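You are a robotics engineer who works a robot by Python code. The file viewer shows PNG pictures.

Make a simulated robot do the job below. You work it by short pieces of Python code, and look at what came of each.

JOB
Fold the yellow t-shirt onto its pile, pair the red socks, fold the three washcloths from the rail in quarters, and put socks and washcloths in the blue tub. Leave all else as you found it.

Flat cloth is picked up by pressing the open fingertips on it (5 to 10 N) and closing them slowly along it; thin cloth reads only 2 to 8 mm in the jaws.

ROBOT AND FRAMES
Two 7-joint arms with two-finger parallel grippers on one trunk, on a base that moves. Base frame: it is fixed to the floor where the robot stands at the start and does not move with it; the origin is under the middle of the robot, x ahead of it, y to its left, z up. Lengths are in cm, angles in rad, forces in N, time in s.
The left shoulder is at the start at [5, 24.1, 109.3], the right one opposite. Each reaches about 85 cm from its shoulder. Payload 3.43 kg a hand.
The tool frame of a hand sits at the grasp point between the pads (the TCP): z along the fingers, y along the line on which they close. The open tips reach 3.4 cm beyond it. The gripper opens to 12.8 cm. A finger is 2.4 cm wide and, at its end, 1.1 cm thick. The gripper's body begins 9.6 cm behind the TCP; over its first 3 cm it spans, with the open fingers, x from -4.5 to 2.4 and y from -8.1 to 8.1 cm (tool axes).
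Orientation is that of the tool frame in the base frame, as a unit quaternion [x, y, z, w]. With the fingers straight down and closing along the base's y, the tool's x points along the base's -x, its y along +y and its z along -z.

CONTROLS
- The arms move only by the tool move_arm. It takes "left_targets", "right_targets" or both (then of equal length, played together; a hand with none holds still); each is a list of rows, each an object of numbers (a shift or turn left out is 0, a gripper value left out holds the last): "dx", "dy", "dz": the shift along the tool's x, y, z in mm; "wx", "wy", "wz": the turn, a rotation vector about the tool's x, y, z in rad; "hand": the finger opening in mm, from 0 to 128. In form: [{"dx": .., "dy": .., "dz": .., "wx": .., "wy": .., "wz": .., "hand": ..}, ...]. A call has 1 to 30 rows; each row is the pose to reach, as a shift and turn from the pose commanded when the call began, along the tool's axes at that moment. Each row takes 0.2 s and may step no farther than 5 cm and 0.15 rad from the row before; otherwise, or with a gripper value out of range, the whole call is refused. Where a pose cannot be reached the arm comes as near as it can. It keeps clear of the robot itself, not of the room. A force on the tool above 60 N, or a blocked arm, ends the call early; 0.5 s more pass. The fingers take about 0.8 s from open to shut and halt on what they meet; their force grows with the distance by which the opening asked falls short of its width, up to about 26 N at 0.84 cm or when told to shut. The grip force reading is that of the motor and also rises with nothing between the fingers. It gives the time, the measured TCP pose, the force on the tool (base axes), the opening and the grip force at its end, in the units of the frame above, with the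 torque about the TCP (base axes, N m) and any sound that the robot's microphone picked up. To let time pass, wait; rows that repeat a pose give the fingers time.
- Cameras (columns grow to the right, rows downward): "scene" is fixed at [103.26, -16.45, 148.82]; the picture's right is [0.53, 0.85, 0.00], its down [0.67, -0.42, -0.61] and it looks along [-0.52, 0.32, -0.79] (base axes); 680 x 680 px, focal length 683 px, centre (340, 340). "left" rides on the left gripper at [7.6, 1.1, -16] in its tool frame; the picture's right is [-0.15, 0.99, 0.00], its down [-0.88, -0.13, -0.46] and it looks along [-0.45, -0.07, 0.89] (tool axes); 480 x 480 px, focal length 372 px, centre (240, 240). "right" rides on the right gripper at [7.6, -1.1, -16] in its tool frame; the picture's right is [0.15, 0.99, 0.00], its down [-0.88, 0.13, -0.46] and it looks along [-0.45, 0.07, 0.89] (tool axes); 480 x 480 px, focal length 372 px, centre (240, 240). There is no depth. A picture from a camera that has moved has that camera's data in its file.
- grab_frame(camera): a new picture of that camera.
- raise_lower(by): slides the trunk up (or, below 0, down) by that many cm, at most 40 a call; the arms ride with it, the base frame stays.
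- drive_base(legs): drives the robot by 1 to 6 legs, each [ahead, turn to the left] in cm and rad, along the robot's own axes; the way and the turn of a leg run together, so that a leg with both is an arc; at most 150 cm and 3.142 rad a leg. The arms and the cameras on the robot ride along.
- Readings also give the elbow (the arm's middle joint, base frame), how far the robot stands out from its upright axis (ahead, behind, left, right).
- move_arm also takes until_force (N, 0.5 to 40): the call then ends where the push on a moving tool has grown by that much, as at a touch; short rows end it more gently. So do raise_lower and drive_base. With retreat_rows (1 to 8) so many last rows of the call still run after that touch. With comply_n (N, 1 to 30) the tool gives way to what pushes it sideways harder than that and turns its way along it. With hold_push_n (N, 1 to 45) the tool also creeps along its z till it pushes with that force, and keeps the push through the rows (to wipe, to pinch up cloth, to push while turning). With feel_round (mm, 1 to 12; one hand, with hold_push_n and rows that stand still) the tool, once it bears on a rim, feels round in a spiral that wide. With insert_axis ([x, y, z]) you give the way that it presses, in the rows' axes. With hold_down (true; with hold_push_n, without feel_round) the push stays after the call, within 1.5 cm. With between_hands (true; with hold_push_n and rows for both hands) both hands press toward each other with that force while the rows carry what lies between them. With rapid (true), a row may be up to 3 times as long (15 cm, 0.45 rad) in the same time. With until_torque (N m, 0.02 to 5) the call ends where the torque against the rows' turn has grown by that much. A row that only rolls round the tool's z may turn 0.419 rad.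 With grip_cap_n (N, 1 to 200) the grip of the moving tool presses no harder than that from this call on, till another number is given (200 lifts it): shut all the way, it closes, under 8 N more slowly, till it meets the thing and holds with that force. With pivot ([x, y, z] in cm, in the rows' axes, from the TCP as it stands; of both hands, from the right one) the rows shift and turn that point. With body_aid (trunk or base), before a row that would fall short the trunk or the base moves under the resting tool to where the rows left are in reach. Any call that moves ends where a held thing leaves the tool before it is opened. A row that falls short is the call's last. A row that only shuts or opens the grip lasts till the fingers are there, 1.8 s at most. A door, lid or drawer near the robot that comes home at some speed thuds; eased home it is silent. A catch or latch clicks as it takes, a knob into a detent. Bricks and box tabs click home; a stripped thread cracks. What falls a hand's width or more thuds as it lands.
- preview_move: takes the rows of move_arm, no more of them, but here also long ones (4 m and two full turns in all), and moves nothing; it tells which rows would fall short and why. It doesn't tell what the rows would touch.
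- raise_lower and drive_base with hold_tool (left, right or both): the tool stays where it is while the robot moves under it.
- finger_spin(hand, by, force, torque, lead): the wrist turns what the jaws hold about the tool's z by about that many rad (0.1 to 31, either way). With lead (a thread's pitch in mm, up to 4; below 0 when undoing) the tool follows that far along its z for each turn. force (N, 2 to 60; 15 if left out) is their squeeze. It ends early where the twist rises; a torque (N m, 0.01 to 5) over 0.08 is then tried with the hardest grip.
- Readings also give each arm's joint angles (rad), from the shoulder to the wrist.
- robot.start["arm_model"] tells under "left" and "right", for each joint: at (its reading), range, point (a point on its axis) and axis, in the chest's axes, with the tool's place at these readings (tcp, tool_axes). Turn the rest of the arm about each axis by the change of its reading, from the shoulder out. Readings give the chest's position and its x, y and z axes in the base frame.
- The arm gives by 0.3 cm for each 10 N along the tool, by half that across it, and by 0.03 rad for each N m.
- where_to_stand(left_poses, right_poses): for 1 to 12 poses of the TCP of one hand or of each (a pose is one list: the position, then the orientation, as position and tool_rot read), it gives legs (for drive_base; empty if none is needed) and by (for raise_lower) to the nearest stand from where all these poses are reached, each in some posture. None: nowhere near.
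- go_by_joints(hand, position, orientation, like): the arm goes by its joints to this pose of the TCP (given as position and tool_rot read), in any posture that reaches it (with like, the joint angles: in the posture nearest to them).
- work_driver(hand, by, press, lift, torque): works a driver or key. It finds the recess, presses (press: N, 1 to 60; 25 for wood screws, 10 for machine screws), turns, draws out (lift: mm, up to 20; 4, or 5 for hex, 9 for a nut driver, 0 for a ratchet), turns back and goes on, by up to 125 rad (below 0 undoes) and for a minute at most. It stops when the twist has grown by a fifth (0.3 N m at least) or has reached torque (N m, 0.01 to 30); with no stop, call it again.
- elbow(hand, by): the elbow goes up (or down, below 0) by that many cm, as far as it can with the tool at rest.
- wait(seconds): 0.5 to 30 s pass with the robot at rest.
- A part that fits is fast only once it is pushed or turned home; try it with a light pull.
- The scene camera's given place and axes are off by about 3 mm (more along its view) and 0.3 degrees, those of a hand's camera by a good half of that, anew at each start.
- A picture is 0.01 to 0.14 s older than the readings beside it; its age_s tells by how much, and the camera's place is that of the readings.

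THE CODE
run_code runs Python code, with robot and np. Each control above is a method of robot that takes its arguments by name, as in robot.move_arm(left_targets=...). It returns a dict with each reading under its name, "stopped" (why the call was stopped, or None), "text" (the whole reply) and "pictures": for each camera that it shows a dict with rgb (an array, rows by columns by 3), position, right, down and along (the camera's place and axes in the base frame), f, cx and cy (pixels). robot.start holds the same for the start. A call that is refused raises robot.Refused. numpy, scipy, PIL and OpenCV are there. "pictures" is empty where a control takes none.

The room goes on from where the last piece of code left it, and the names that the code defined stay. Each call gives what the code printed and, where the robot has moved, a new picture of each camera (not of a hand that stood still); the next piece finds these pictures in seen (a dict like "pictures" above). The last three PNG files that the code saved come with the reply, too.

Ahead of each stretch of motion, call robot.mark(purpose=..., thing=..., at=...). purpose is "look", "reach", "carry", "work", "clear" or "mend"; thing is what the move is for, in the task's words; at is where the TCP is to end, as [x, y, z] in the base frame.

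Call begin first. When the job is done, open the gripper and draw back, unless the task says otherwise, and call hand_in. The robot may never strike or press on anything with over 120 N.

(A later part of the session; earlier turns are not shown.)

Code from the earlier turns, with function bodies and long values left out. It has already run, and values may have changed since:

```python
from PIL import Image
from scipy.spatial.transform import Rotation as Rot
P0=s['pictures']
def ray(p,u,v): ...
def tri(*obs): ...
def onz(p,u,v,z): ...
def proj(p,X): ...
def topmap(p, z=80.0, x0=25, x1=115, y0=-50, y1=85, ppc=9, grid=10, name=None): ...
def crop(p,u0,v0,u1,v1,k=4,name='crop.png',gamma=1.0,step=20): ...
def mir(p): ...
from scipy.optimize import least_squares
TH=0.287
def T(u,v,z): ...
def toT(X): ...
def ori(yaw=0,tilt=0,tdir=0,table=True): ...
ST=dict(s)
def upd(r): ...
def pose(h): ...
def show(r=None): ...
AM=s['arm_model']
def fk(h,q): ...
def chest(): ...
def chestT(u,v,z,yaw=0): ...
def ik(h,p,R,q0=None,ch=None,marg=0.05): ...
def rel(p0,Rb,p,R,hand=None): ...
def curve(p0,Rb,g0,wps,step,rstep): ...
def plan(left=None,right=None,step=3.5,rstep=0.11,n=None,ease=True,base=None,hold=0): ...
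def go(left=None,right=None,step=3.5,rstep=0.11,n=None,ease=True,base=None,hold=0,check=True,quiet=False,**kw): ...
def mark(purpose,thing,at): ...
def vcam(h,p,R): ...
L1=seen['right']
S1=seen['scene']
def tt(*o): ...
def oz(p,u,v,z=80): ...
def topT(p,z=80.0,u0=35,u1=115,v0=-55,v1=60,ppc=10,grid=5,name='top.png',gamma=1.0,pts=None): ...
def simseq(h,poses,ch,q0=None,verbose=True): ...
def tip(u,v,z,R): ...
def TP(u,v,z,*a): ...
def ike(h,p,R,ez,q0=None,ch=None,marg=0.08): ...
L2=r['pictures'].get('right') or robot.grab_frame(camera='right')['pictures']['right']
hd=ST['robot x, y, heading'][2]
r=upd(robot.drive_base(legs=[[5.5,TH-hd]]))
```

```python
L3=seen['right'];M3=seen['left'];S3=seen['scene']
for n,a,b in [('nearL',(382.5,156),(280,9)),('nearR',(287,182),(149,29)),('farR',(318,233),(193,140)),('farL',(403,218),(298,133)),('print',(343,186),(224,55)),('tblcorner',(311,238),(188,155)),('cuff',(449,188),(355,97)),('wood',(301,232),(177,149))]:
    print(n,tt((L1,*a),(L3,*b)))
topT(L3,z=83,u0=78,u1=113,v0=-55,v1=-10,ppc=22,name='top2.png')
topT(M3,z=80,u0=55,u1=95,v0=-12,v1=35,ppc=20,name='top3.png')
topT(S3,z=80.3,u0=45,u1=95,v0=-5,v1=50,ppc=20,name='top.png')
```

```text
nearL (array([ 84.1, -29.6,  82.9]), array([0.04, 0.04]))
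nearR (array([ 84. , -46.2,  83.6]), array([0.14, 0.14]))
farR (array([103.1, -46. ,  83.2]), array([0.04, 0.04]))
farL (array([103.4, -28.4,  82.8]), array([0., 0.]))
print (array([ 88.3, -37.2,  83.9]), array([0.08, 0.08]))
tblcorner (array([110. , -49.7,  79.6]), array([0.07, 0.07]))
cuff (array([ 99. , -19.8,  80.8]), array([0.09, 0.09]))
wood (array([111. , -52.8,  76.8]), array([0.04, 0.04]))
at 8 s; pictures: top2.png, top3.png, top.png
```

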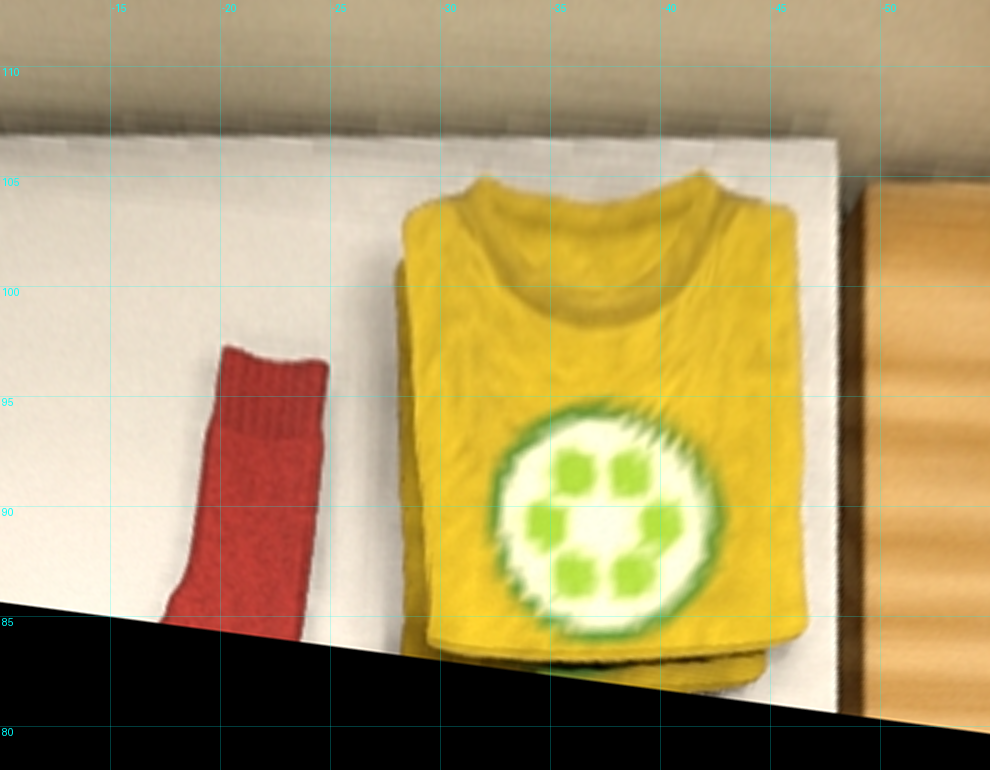

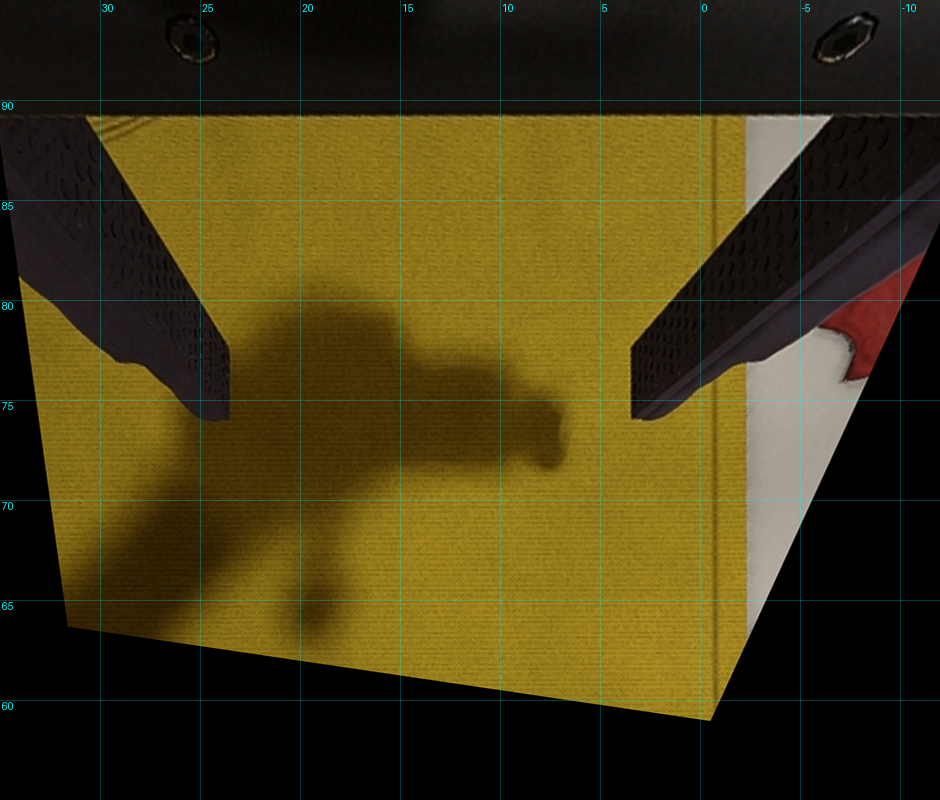

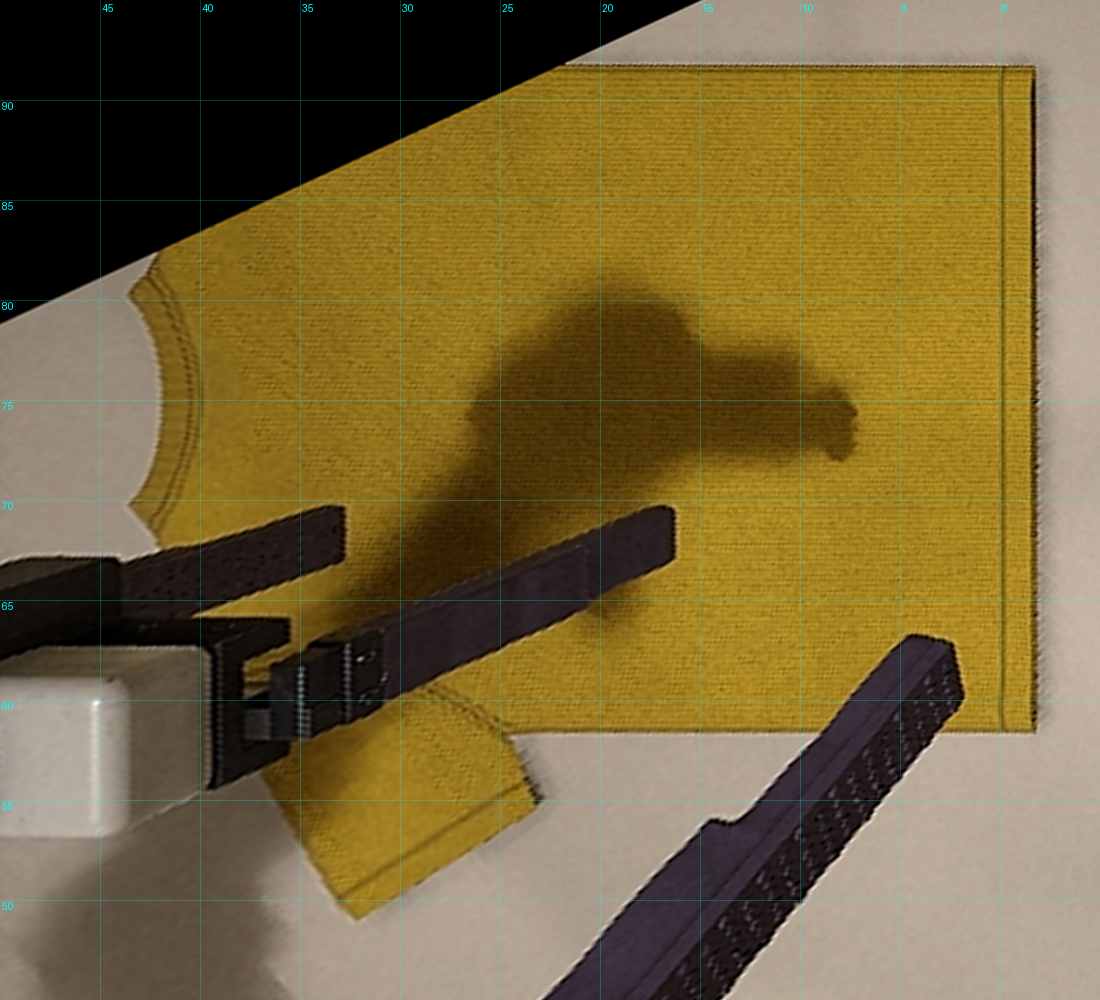

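```python
def unwrap_rows(rows):
    # keep the rotation vectors continuous past half a turn
    prev=np.zeros(3)
    for r in rows:
        w=np.array([r['wx'],r['wy'],r['wz']]);m=np.linalg.norm(w)
        if m>1e-6:
            alt=w*(1-2*np.pi/m)
            if np.linalg.norm(alt-prev)<np.linalg.norm(w-prev): w=alt
        r['wx'],r['wy'],r['wz']=map(float,w);prev=w
    return rows
def rollrows(h,p1,ang,N,g1,via=None):
    """straight/eased shift while rolling about the tool's z only"""
    p0,Rb=pose(h);w=np.ones(N);w[0]=.55;w[-1]=.4;w[-2]=.8;ss=np.cumsum(w)/w.sum();g0=ST[h+'_grip_width']*10
    rows=[]
    for t in ss:
        p=p0+(p1-p0)*t
        if via is not None: p=p+np.asarray(via)*np.sin(np.pi*t)
        r=rel(p0,Rb,p,Rb,g0+(g1-g0)*t);r.update(wx=0.,wy=0.,wz=float(ang*t));rows.append(r)
    return rows
pL,RL=TP(52.7,27.7,84.5,213,0);pR,RR=TP(59.6,1.4,84.5,0,12)
a=plan(right=[(T(66,-10,103),ori(0,20),80),(pR,RR,40)],n=15)
N=len(a['right_targets'])
a['left_targets']=rollrows('left',pL,-np.radians(213),N,40)
print(N,robot.preview_move(**a)['text'])
simseq('left',[TP(65,19,88,70,0),TP(59,23,86,140,0),(pL,RL)],chest())
```

```text
15 every row is in reach
left [65.  19.  91.4] err 0.00 elbow [ 43.  39. 112.] maxv 39 [ 1.75  1.02 -1.61  1.83 -1.45  1.65 -1.11]
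left [59.  23.  89.4] err 0.00 elbow [ 37.  43. 111.] maxv 43 [ 1.75  1.26 -1.66  2.06 -1.48  1.62  0.09]
left [52.7 27.7 87.9] err 0.00 elbow [ 28.  45. 110.] maxv 45 [ 1.75  1.55 -1.68  2.22 -1.52  1.63  1.25]
at 8 s; pictures: scene
```

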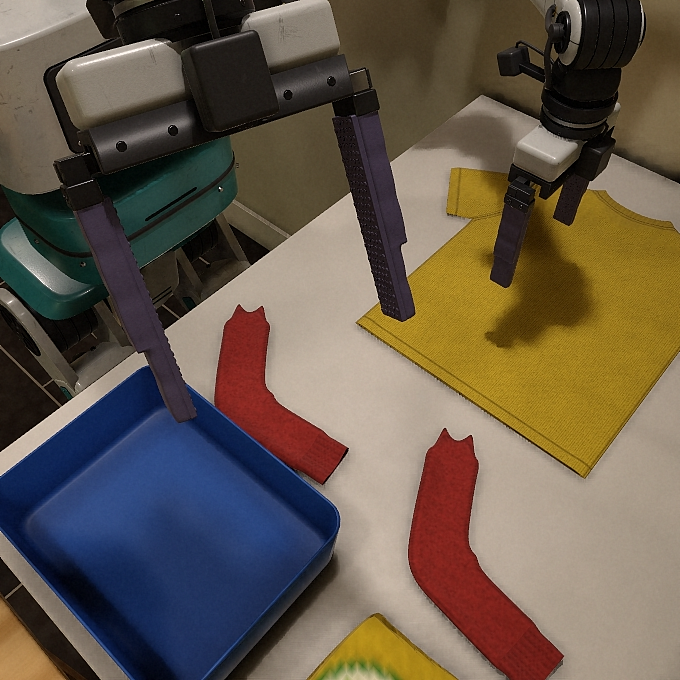

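```python
mark('reach','yellow t-shirt',pL)
r=upd(robot.move_arm(**a));show(r)
```

```text
Traceback (most recent call last):
  File "code16", line 3, in <module>
    r=upd(robot.move_arm(**a));show(r)
          ~~~~~~~~~~~~~~^^^^^
Refused: row 2 steps farther than a row can; nothing moved
at 8 s; pictures: scene
```

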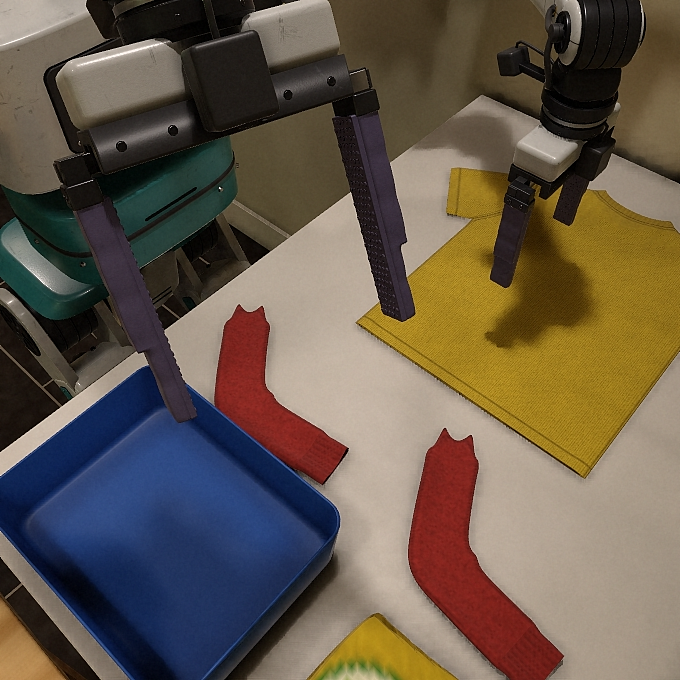

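```python
a=plan(right=[(T(66,-10,103),ori(0,20),80),(pR,RR,40)],n=27)
a['left_targets']=rollrows('left',pL,-np.radians(213),27,40)
print(np.radians(213)/(27-1.25))
r=upd(robot.move_arm(**a));show(r)
```

```text
0.14437092453389988
left T [52.68 27.65 87.92] z-axis [ 0.  0. -1.] y-axis [ 0.55 -0.84  0.  ] F [ 0.3  0.9 -1.4] grip 4.09 0.0 elbowT [ 28.  45. 110.] q [1.658, 1.548, -1.58, 2.229, -1.524, 1.63, 1.258]
right T [58.87  1.41 87.8 ] z-axis [ 0.21 -0.   -0.98] y-axis [ 0.  1. -0.] F [ 0.6 -0.3  1.8] grip 4.09 0.0 elbowT [ 55. -28. 115.] q [1.763, -0.129, -1.695, 1.585, 1.55, -1.454, 1.717]
t 13.6 base [22.22, -4.03, 0.289] chest [22.5, -3.94, 109.36] [ 20.5 -10.1 109.4]
at 14 s; pictures: scene, right, left
```

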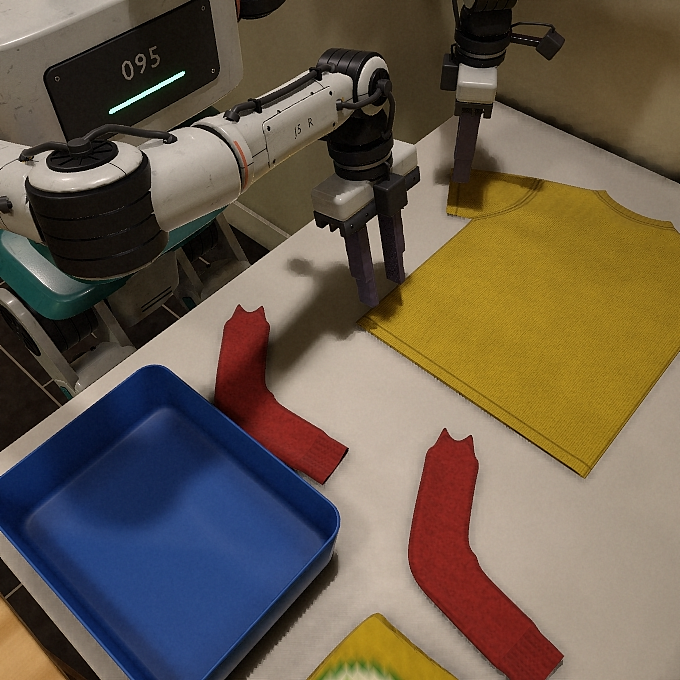

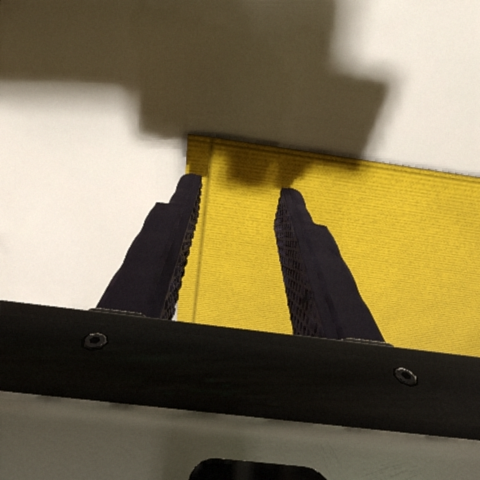

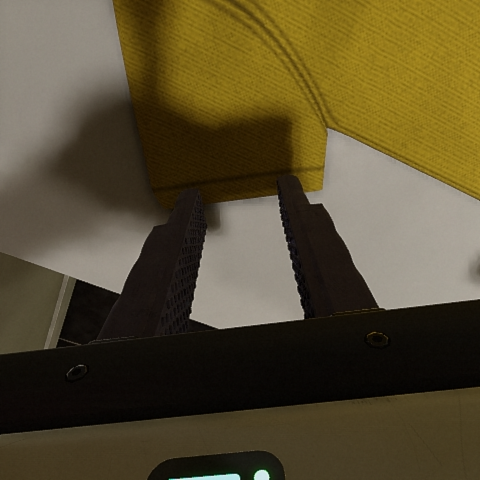

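```python
R4=seen['right'];M4=seen['left'];S4=seen['scene']
print('hem',oz(R4,188,133,80.2),oz(S1,356,323,80.2),oz(P0['left'],140,223,80.2),tt((R4,188,133),(P0['left'],140,223)))
print('cuff low',oz(M4,322,190,80.2),oz(S3,446,214,80.2),oz(P0['left'],411,47,80.2),tt((M4,322,190),(P0['left'],411,47)))
print('pit',oz(M4,327,127,80.2),oz(S3,471,219,80.2),oz(P0['left'],439,86,80.2),tt((M4,327,127),(P0['left'],439,86)))
print('cuff top',oz(M4,157,207,80.2),oz(S3,451,168,80.2))
print('toe',oz(P0['right'],242,249,80.4),oz(S1,239,304,80.4))
print('cuff2',oz(L3,355,97,80.6),oz(S1,564,657,80.6))
print('table edge',oz(M4,0,252),oz(M4,200,322),oz(S1,0,452),oz(S1,482,95))
print('baseboard',oz(M4,57,345,0),oz(M4,76,278,0))
```

```text
hem [57.8 -2.3 80.2] [58.4 -1.7 80.2] [57.8 -1.9 80.2] (array([58.1, -2.4, 79.3]), array([0.08, 0.08]))
cuff low [54.2 22.4 80.2] [54.7 23.  80.2] [54.2 22.7 80.2] (array([54.2, 22.6, 80.5]), array([0.11, 0.11]))
pit [57.9 24.2 80.2] [58.1 24.6 80.2] [57.6 24.  80.2] (array([57.8, 24.1, 79.8]), array([0.11, 0.11]))
cuff top [48.5 32.  80.2] [48.9 32.3 80.2]
toe [ 44.4 -10.3  80.4] [44.9 -9.7 80.4]
cuff2 [ 99.2 -19.8  80.6] [ 99.4 -19.4  80.6]
table edge [40.3 41.3 80. ] [40.4 25.6 80. ] [ 40.7 -42.7  80. ] [40.7 52.7 80. ]
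baseboard [-55.4  51.7  -0. ] [-23.8  52.2   0. ]
at 14 s; pictures: none, as the robot has not moved
```

```python
SOFF=T(-0.45,-0.5,0)
def SC(p=None):
    q=dict(p if p is not None else seen['scene']);q['position']=np.array(q['position'])+SOFF;return q
def tipof(h):
    p,R=pose(h);return toT(p+R.apply([0,0,3.4]))
def pinch(hs,g0,push=7,shift=None,npre=3,nclose=6,axis=None,g1=0):
    a={}
    for h in hs:
        p,R=pose(h);sh=T(*(shift or {}).get(h,(0,0,0)));g=g0[h] if isinstance(g0,dict) else g0
        rows=[rel(p,R,p,R,g) for _ in range(npre)]
        for i in range(1,nclose+1): rows.append(rel(p,R,p+sh*i/nclose,R,g+(g1-g)*i/nclose))
        a[h+'_targets']=rows
    kw={} if axis is None else dict(insert_axis=[float(x) for x in axis])
    r=upd(robot.move_arm(**a,hold_push_n=push,**kw));show(r)
    print({h:tipof(h).round(2) for h in hs});return r
pL,RL=TP(52.3,27.8,80.7,212,0);pR,RR=TP(59.8,1.2,80.9,0,12)
mark('reach','yellow t-shirt',pL)
go(left=[(pL,RL)],right=[(pR,RR)],n=3)
r=pinch(['left','right'],40,shift={'right':(0,0.8,0)})
print(r['text'])
```

```text
left T [52.3  27.82 84.04] z-axis [-0.01 -0.   -1.  ] y-axis [ 0.53 -0.85 -0.  ] F [ 0.   0.7 -1. ] grip 4.09 0.0 elbowT [ 28.  45. 109.] q [1.571, 1.56, -1.635, 2.231, -1.604, 1.522, 1.229]
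right T [59.11  1.17 84.27] z-axis [ 0.2   0.   -0.98] y-axis [0.   1.   0.01] F [-0.5 -0.3  0.6] grip 4.09 0.2 elbowT [ 56. -28. 113.] q [1.698, -0.124, -1.749, 1.587, 1.491, -1.401, 1.728]
t 15.3 base [22.22, -4.03, 0.289] chest [22.5, -3.94, 109.36] [ 20.5 -10.1 109.4]
left T [52.32 27.81 83.67] z-axis [ 0. -0. -1.] y-axis [ 0.53 -0.85  0.  ] F [1.3 0.4 5.6] grip 0.38 24.2 elbowT [ 28.  45. 109.] q [1.557, 1.562, -1.637, 2.232, -1.618, 1.504, 1.229]
right T [59.23  1.92 83.72] z-axis [ 0.21  0.   -0.98] y-axis [0. 1. 0.] F [-1.4 -1.9  7.7] grip 0.38 26.1 elbowT [ 56. -28. 112.] q [1.684, -0.152, -1.756, 1.55, 1.478, -1.398, 1.723]
t 17.6 base [22.22, -4.03, 0.289] chest [22.44, -4.01, 109.36] [ 20.4 -10.2 109.4]
{'left': array([52.33, 27.79, 80.27]), 'right': array([59.93,  1.93, 80.39])}
time: 17.6
left_position: [42.31, 41.48, 83.67]
left_tool_rot: [0.912, 0.411, 0.001, 0.002]
left_force: [1.1, 0.7, 5.6]
left_moment: [-0.07, 0.13, 0.12]
left_grip_width: 0.38
left_gripper_force: 24.2
left_joint angles: [1.557, 1.562, -1.637, 2.232, -1.618, 1.504, 1.229]
left_elbow: [13.8, 50.9, 109.2]
right_position: [56.26, 18.61, 83.72]
right_tool_rot: [-0.142, 0.984, 0.016, 0.103]
right_force: [-0.8, -2.2, 7.7]
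right_moment: [0.19, 0.21, -0.12]
right_grip_width: 0.38
right_gripper_force: 26.1
right_joint angles: [1.684, -0.152, -1.756, 1.55, 1.478, -1.398, 1.723]
right_elbow: [61.2, -10.7, 112.5]
left joints allow a turn about the tool's z of: [4.189, -1.745]
right joints allow a turn about the tool's z of: [1.222, -4.712]
trunk travel left (down, up): [-26.5, 13.6]
robot x, y, heading: [22.22, -4.03, 0.289]
stands out: [41.0, 28.0, 61.0, 30.0]
chest position: [22.44, -4.01, 109.36]
chest axes: [[0.9586, 0.2847, 0.0009], [-0.2847, 0.9586, 0.0007], [-0.0006, -0.0009, 1.0]]
at 18 s; pictures: scene, right, left
```

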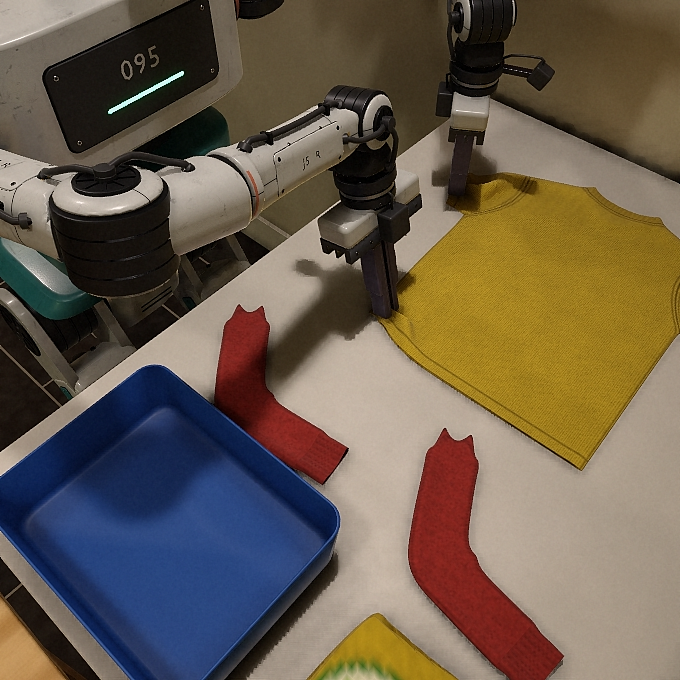

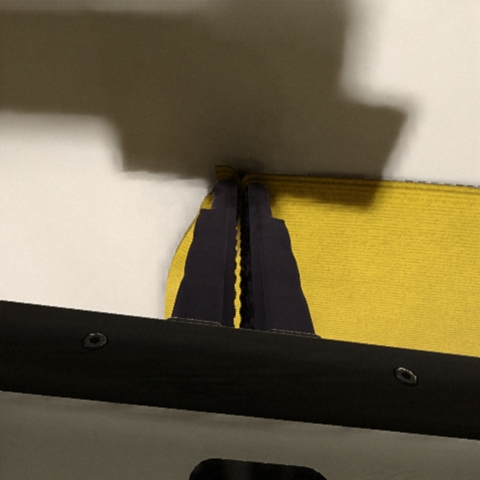

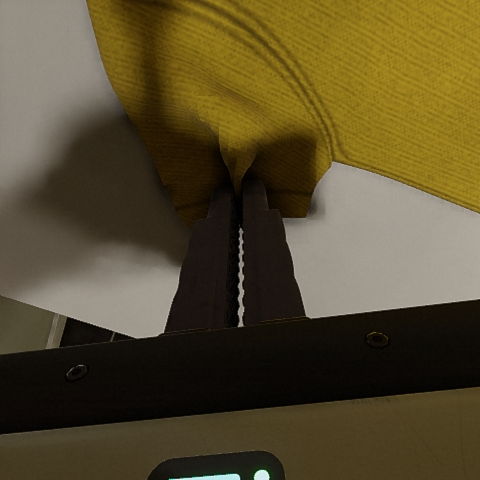

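```python
topT(SC(),z=80.3,u0=45,u1=100,v0=-10,v1=50,ppc=18,name='top.png')
crop(seen['right'],150,130,330,260,6,'c1.png',0.6)
crop(seen['left'],140,60,360,260,5,'c2.png',0.6)
```

```text
at 18 s; pictures: top.png, c1.png, c2.png
```

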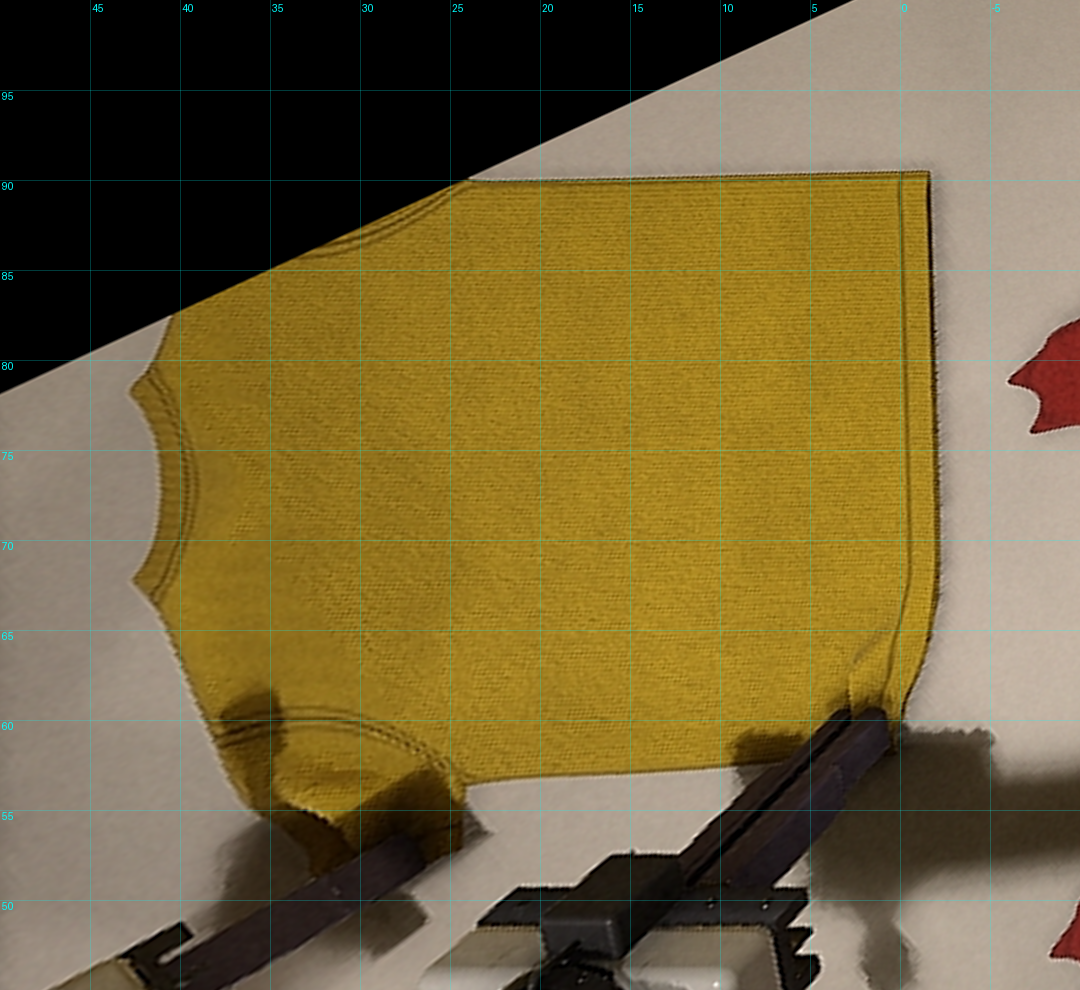

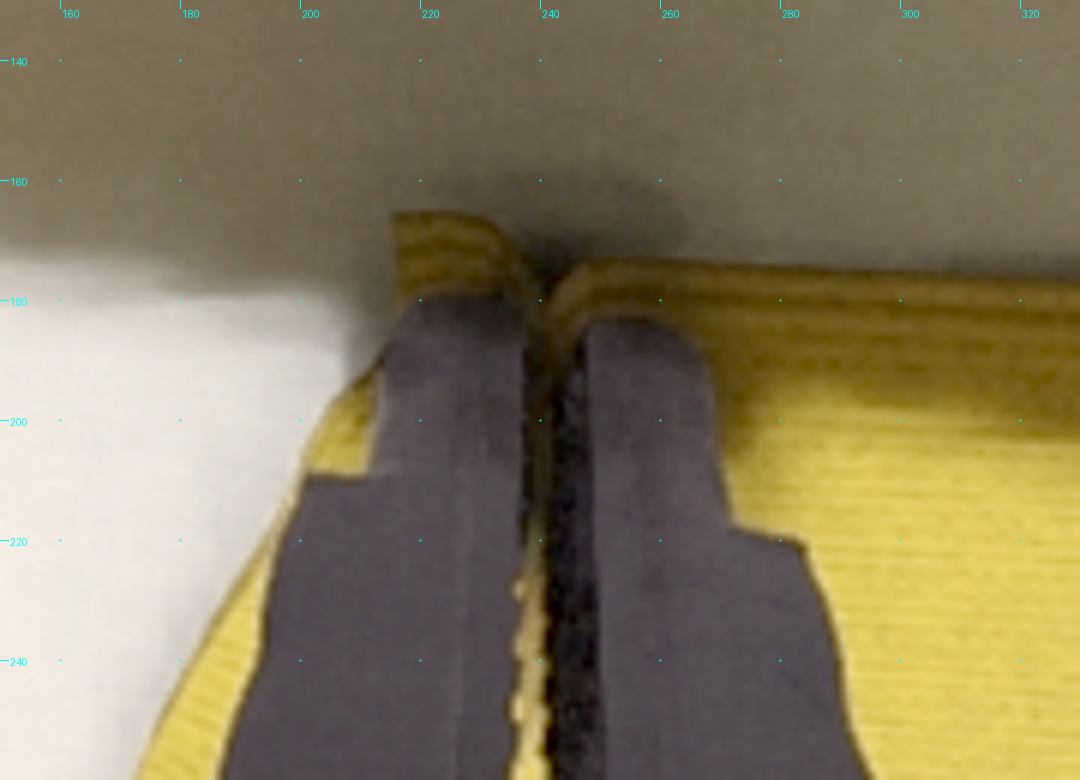

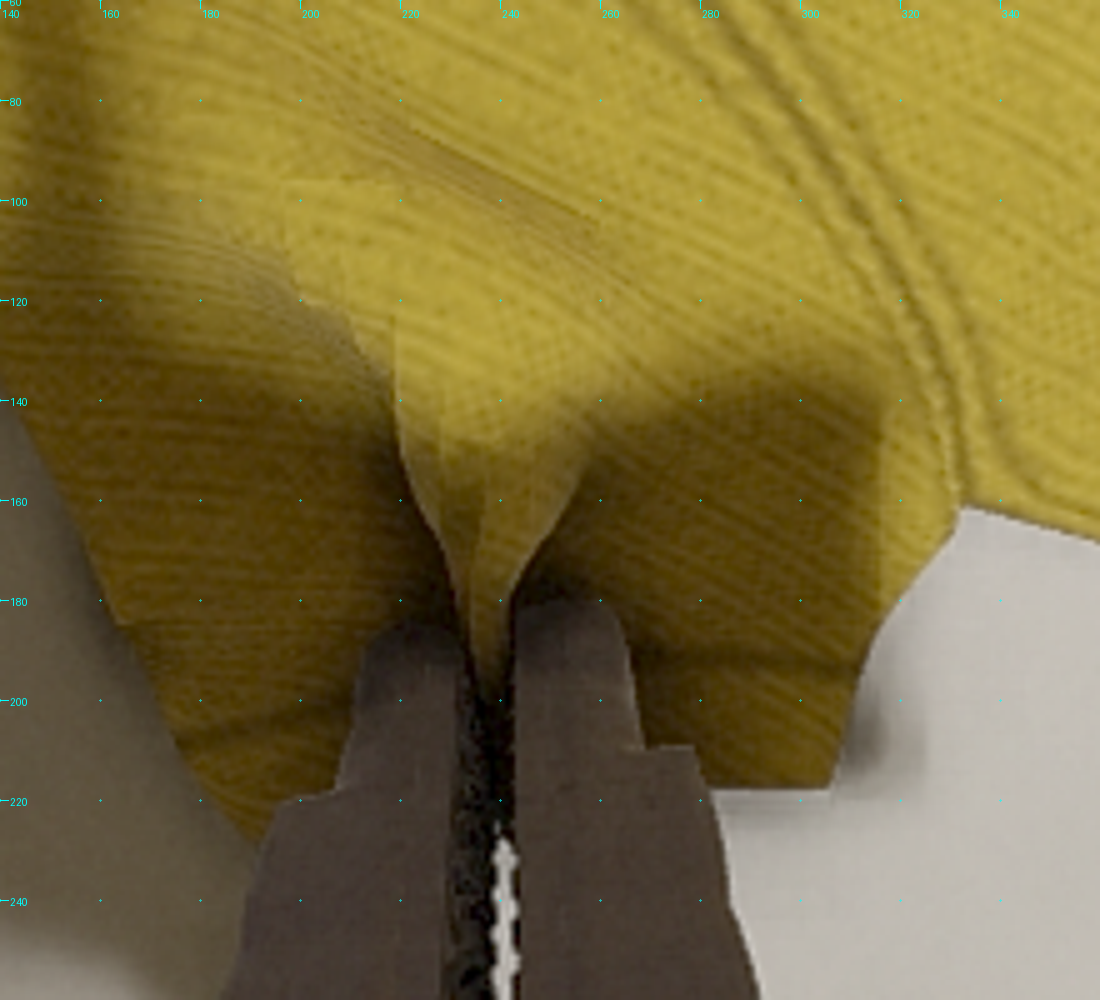

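```python
crop(S3,0,130,280,360,4,'body.png',0.6,10)
crop(S4,0,0,280,360,3,'body2.png',0.6,20)
```

```text
at 18 s; pictures: body.png, body2.png
```

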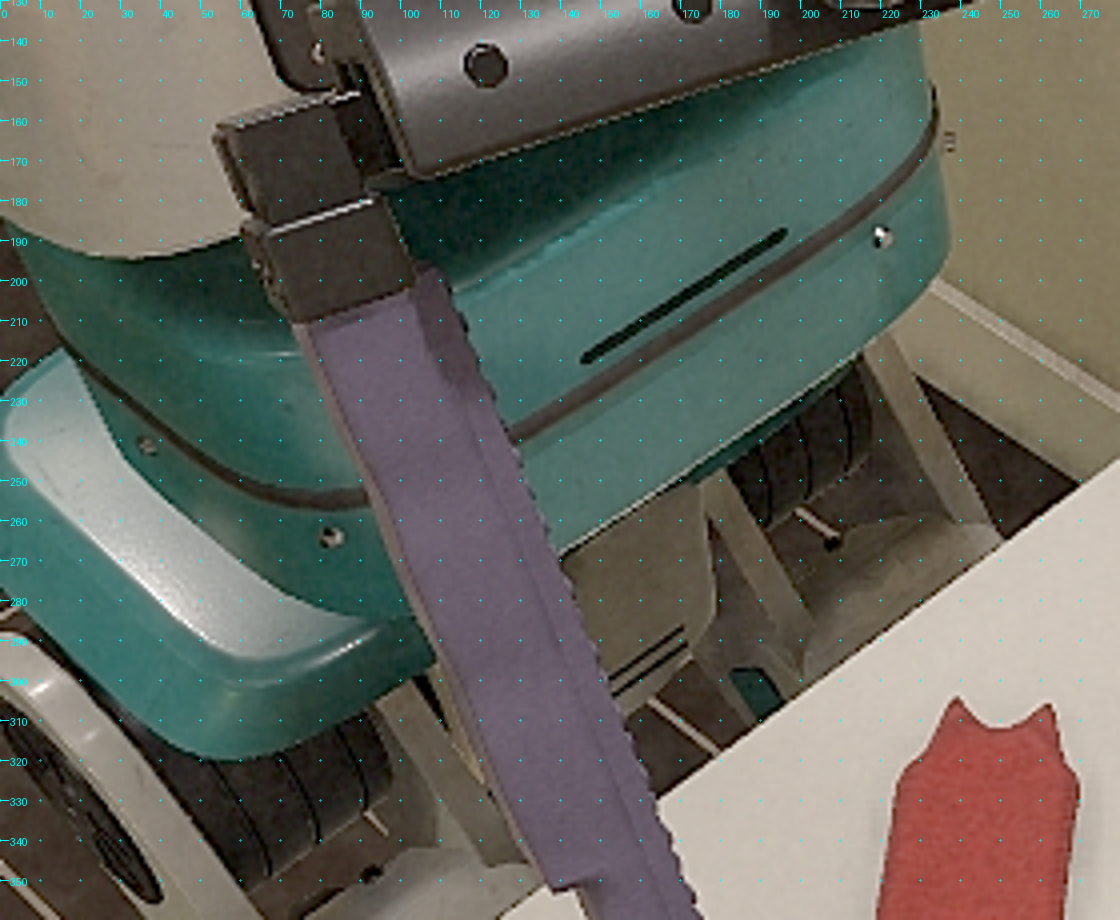

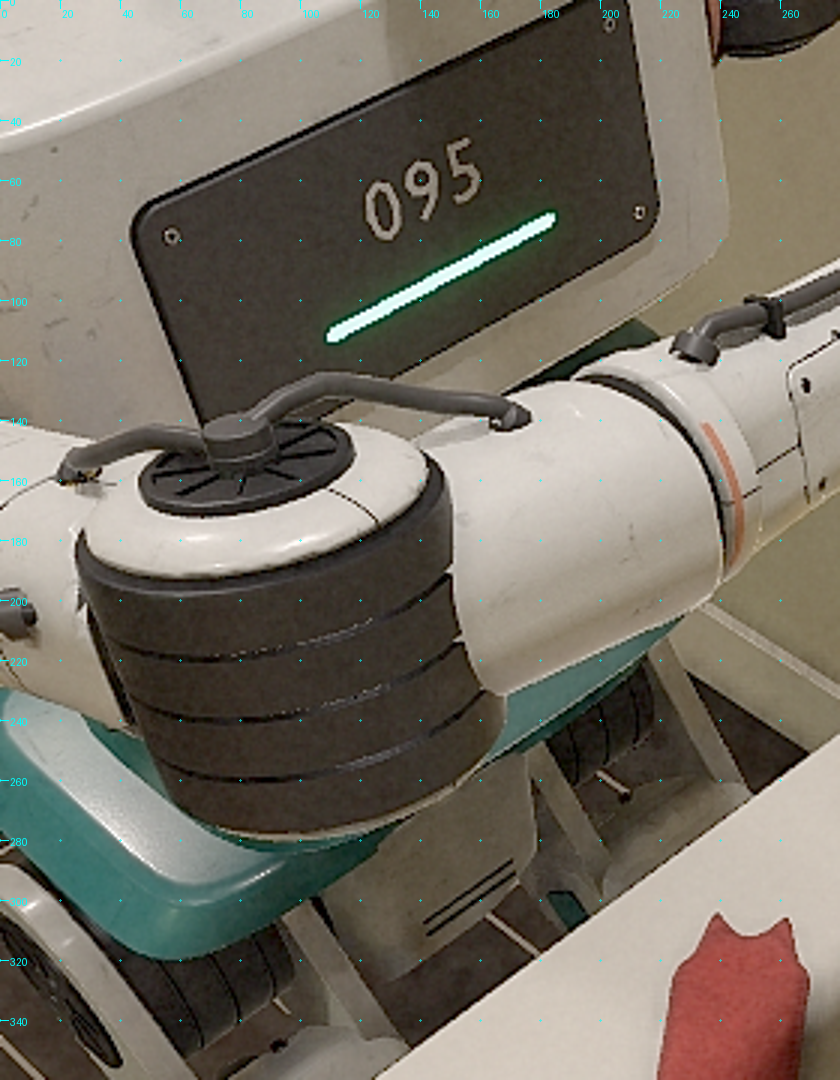

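```python
def inrobot(p,c,A):
    q=dict(p);q['position']=A.T@(p['position']-np.array([c[0],c[1],0]))
    for k in('right','down','along'): q[k]=A.T@p[k]
    return q
c,A=np.array([22.49,-3.94,109.33]),Rot.from_rotvec([0,0,0.2884]).as_matrix()
Sa=SC(S1);Sb=inrobot(SC(S3),c,A)
for n,a_,b_ in [('slotR',(83,125.5),(146,220)),('slotL',(138,108),(196,188)),('screwR',(24,152),(83,264)),('screwL',(165,115.5),(220.5,189)),('chest',(150,1),(213,71)),('pelvis',(143,205),(171,286))]:
    print(n,tri((Sa,*a_),(Sb,*b_)))
```

```text
slotR (array([13.61, -4.17, 91.65]), array([0.04, 0.04]))
slotL (array([13.4 ,  4.03, 91.47]), array([0.03, 0.03]))
screwR (array([ 11.47, -12.77,  89.14]), array([0., 0.]))
screwL (array([13.6 ,  7.64, 89.12]), array([0.08, 0.08]))
chest (array([ 14.47,   8.85, 106.06]), array([0.01, 0.01]))
pelvis (array([ 1.42,  3.16, 64.83]), array([0.03, 0.03]))
at 18 s; pictures: none, as the robot has not moved
```

```python
mark('work','yellow t-shirt',TP(76.5,28,83,150,30,148)[0])
go(left=[TP(53.3,28,86.5,208,0),TP(58.5,28.3,92,192,0)],right=[TP(60.3,1.9,84,0,12),TP(61.8,1.9,87.5,0,8)],step=2.2)
r=upd(robot.drive_base(legs=[[6,0]]));show(r)
print(tipof('left'),tipof('right'))
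```

```text
left T [58.53 28.25 95.06] z-axis [-0.01  0.   -1.  ] y-axis [ 0.2  -0.98 -0.  ] F [-0.5  0.1 -1.5] grip 0.38 23.4 elbowT [ 34.  44. 111.] q [1.709, 1.344, -1.417, 1.958, -1.428, 1.829, 0.841]
right T [61.31  1.98 90.61] z-axis [ 0.14 -0.   -0.99] y-axis [0. 1. 0.] F [-1.1  1.5  0.8] grip 0.38 25.6 elbowT [ 55. -28. 115.] q [1.754, -0.138, -1.616, 1.417, 1.623, -1.527, 1.555]
t 20.1 base [22.22, -4.03, 0.289] chest [22.49, -3.94, 109.36] [ 20.5 -10.1 109.4]
left T [64.55 28.26 95.01] z-axis [-0.01  0.   -1.  ] y-axis [ 0.21 -0.98 -0.  ] F [ 0.4  0.1 -0.9] grip 0.38 24.0 elbowT [ 40.  44. 111.] q [1.709, 1.346, -1.419, 1.958, -1.428, 1.829, 0.841]
right T [67.4   1.97 90.62] z-axis [ 0.14 -0.   -0.99] y-axis [ 0.  1. -0.] F [-1.4  0.8  1.7] grip 0.38 25.9 elbowT [ 61. -28. 115.] q [1.756, -0.138, -1.616, 1.415, 1.623, -1.529, 1.553]
t 24.6 base [28.18, -2.29, 0.284] chest [28.28, -2.22, 109.36] [ 26.5 -10.1 109.4]
[64.52374801 28.26427296 91.61010891] [67.87683411  1.96311515 87.25295279]
at 25 s; pictures: scene, right, left
```

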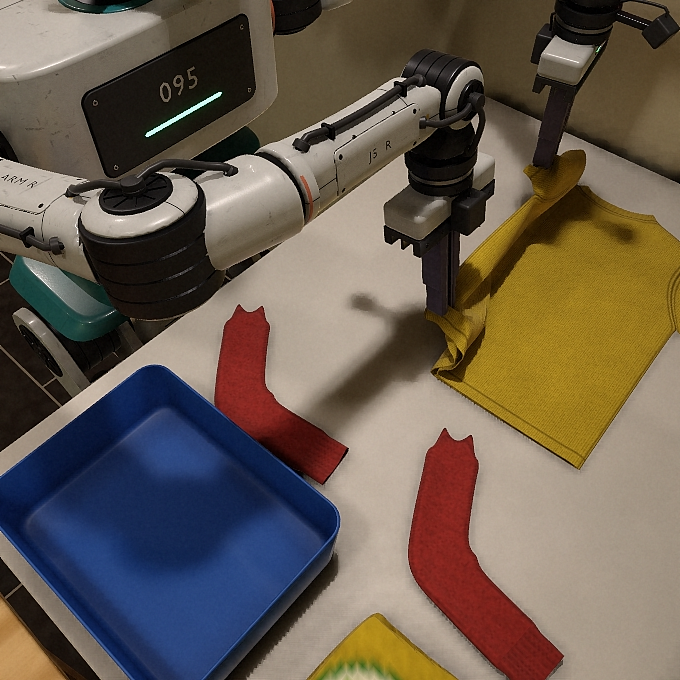

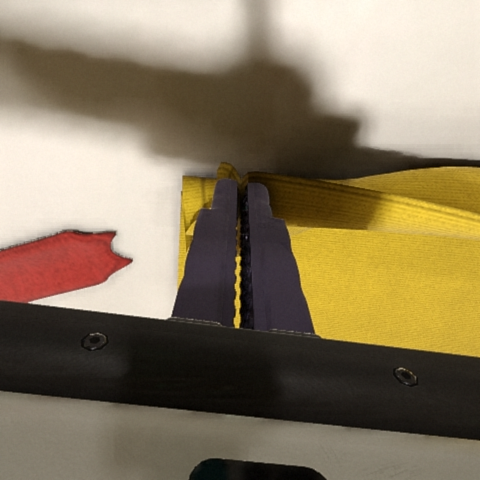

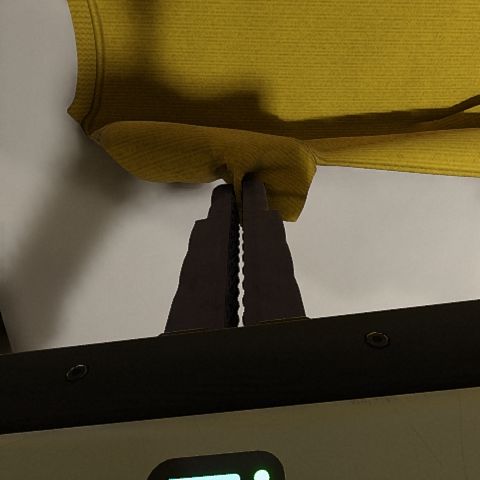

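```python
crop(seen['scene'],400,110,680,480,3,'c1.png',0.7)
topT(SC(),z=80.3,u0=50,u1=100,v0=-10,v1=50,ppc=18,name='top.png')
print(oz(seen['right'],182,176,81),oz(seen['right'],450,167,81))
```

```text
[69.7 -2.2 81. ] [66.2 16.2 81. ]
at 25 s; pictures: c1.png, top.png
```

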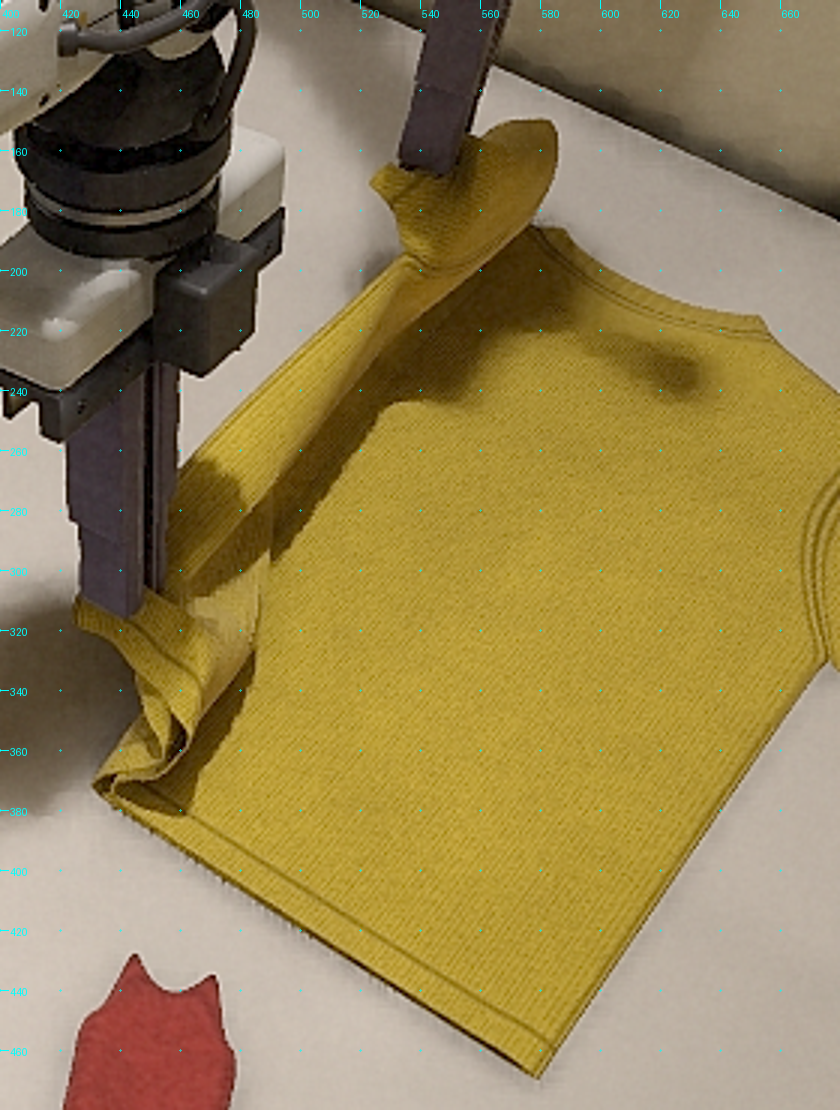

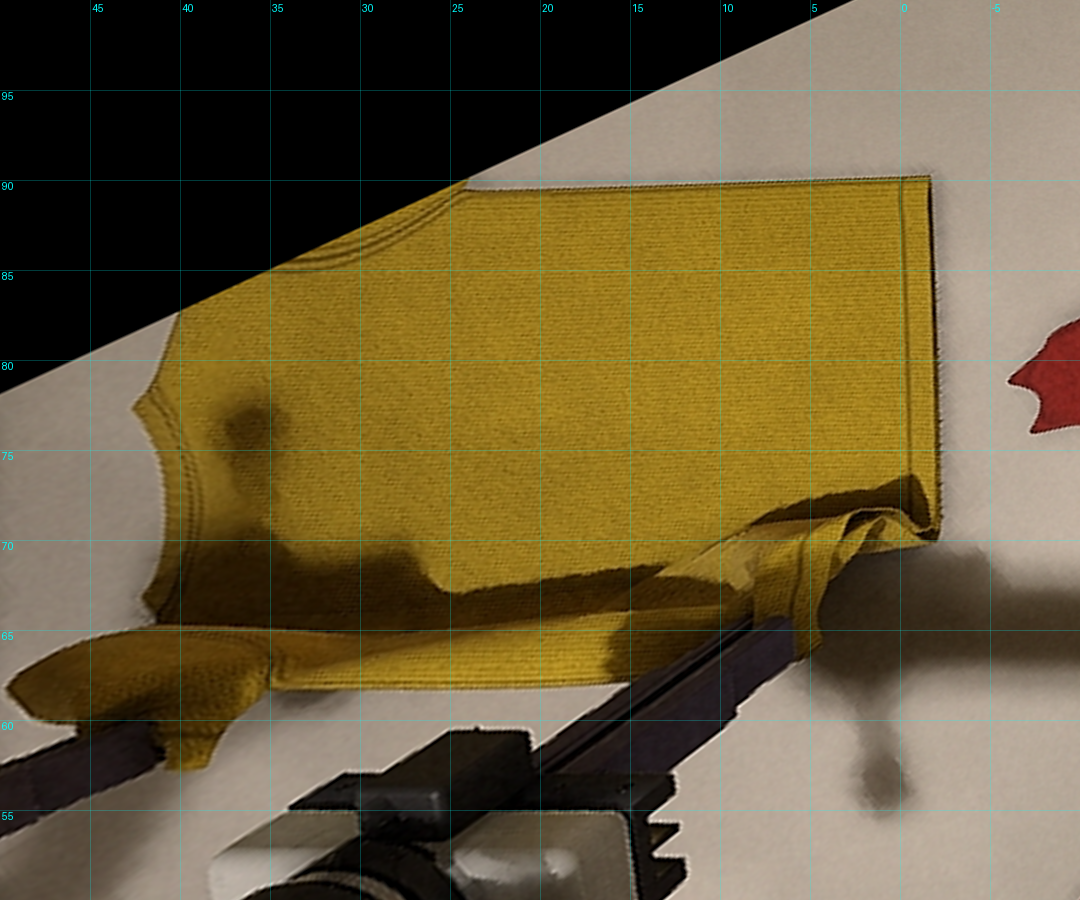

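```python
pL,RL=TP(50.6,27.6,80.9,210,0);pR,RR=TP(59.0,1.7,81.0,0,8)
mark('mend','yellow t-shirt',pL)
go(left=[TP(56,28,88,200,0),TP(51.5,27.7,83,208,0),(pL,RL)],right=[TP(62,1.9,85,0,8),TP(59.6,1.8,82.2,0,8),(pR,RR)],step=2.5)
go(left=[(pL,RL,45),TP(50.6,27.6,81.5,210,0)+(45,),TP(50.5,27.6,85,180,0)+(40,),TP(50.5,27.4,85.5,124,0)+(30,)],right=[(pR,RR,45),TP(59,1.7,81.6,0,8)+(45,),TP(58.5,1,85,30,4)+(40,),TP(58,0.3,85.5,90,0)+(30,)],check=True) if False else None
def openup(hs,g,n=3):
    a={}
    for h in hs:
        p,R=pose(h);g0=ST[h+'_grip_width']*10;a[h+'_targets']=[rel(p,R,p,R,g0+(g-g0)*(i+1)/n) for i in range(n)]
    return upd(robot.move_arm(**a))
openup(['left','right'],42,2)
go(left=[TP(50.6,27.6,84,195,0)+(40,),TP(50.5,27.4,85.5,124,0)+(30,)],right=[TP(58.6,1.2,84,15,5)+(40,),TP(58,0.3,85.5,90,0)+(30,)],rstep=0.135)
```

```text
left T [50.57 27.56 84.35] z-axis [ 0. -0. -1.] y-axis [ 0.5  -0.87  0.  ] F [ 0.7 -0.8  0. ] grip 0.38 23.9 elbowT [ 26.  45. 110.] q [1.496, 1.815, -1.571, 2.482, -1.616, 1.511, 1.189]
right T [58.41  1.72 84.4 ] z-axis [ 0.14  0.   -0.99] y-axis [-0.  1.  0.] F [0.1 1.6 2.4] grip 0.38 26.6 elbowT [ 62. -27. 113.] q [1.684, -0.162, -1.705, 1.709, 1.527, -1.445, 1.876]
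t 27.6 base [28.17, -2.3, 0.284] chest [28.23, -2.24, 109.4] [ 26.4 -10.1 109.4]
left T [50.49 27.47 88.88] z-axis [ 0. -0. -1.] y-axis [-0.83 -0.56 -0.  ] F [ 0.4  0.5 -2.4] grip 3.08 0.0 elbowT [ 26.  45. 109.] q [1.597, 1.813, -1.443, 2.484, -1.456, 1.665, -0.298]
right T [58.07  0.28 88.88] z-axis [-0.  0. -1.] y-axis [-1. -0.  0.] F [0.3 1.1 1.4] grip 2.97 0.1 elbowT [ 62. -30. 112.] q [1.679, -0.086, -1.559, 1.679, 1.681, -1.562, 0.192]
t 32.3 base [28.17, -2.3, 0.284] chest [28.23, -2.24, 109.17] [ 26.4 -10.1 109.2]
at 32 s; pictures: scene, right, left
```

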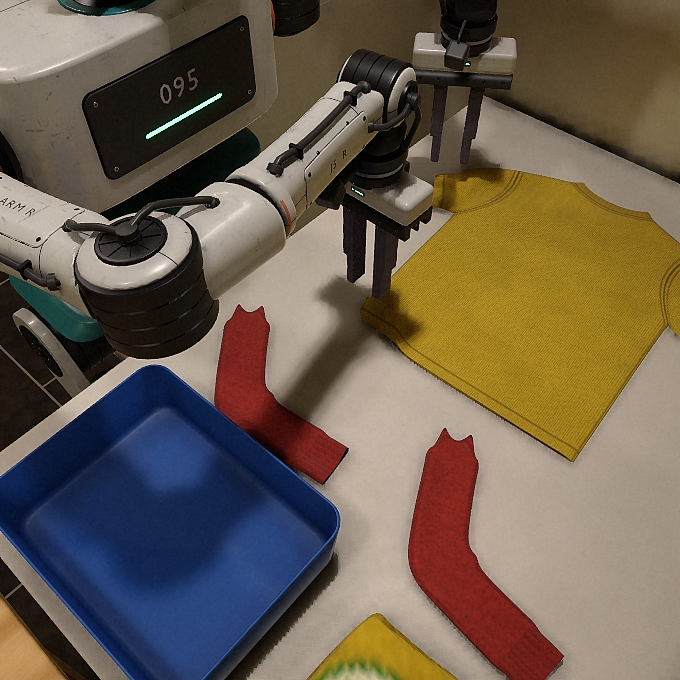

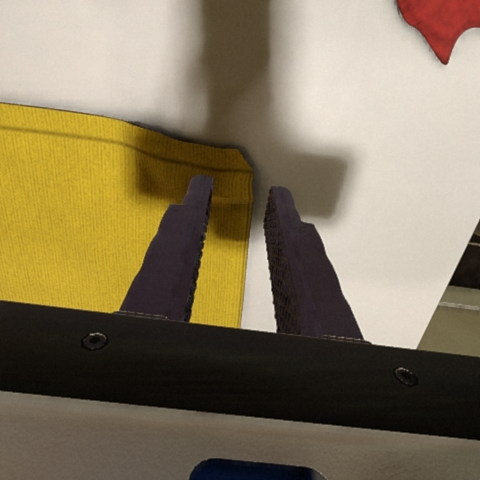

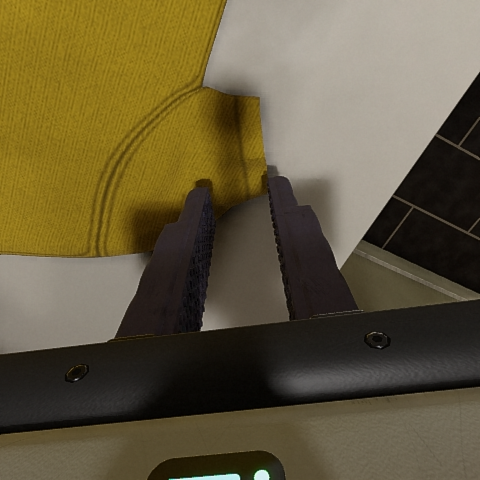

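```python
topT(SC(),z=80.3,u0=42,u1=100,v0=-10,v1=50,ppc=18,name='top.png')
topT(seen['left'],z=80.3,u0=42,u1=66,v0=16,v1=44,ppc=30,grid=2,name='c1.png',gamma=0.7)
topT(seen['right'],z=80.3,u0=50,u1=72,v0=-8,v1=14,ppc=30,grid=2,name='c2.png')
```

```text
at 32 s; pictures: top.png, c1.png, c2.png
```

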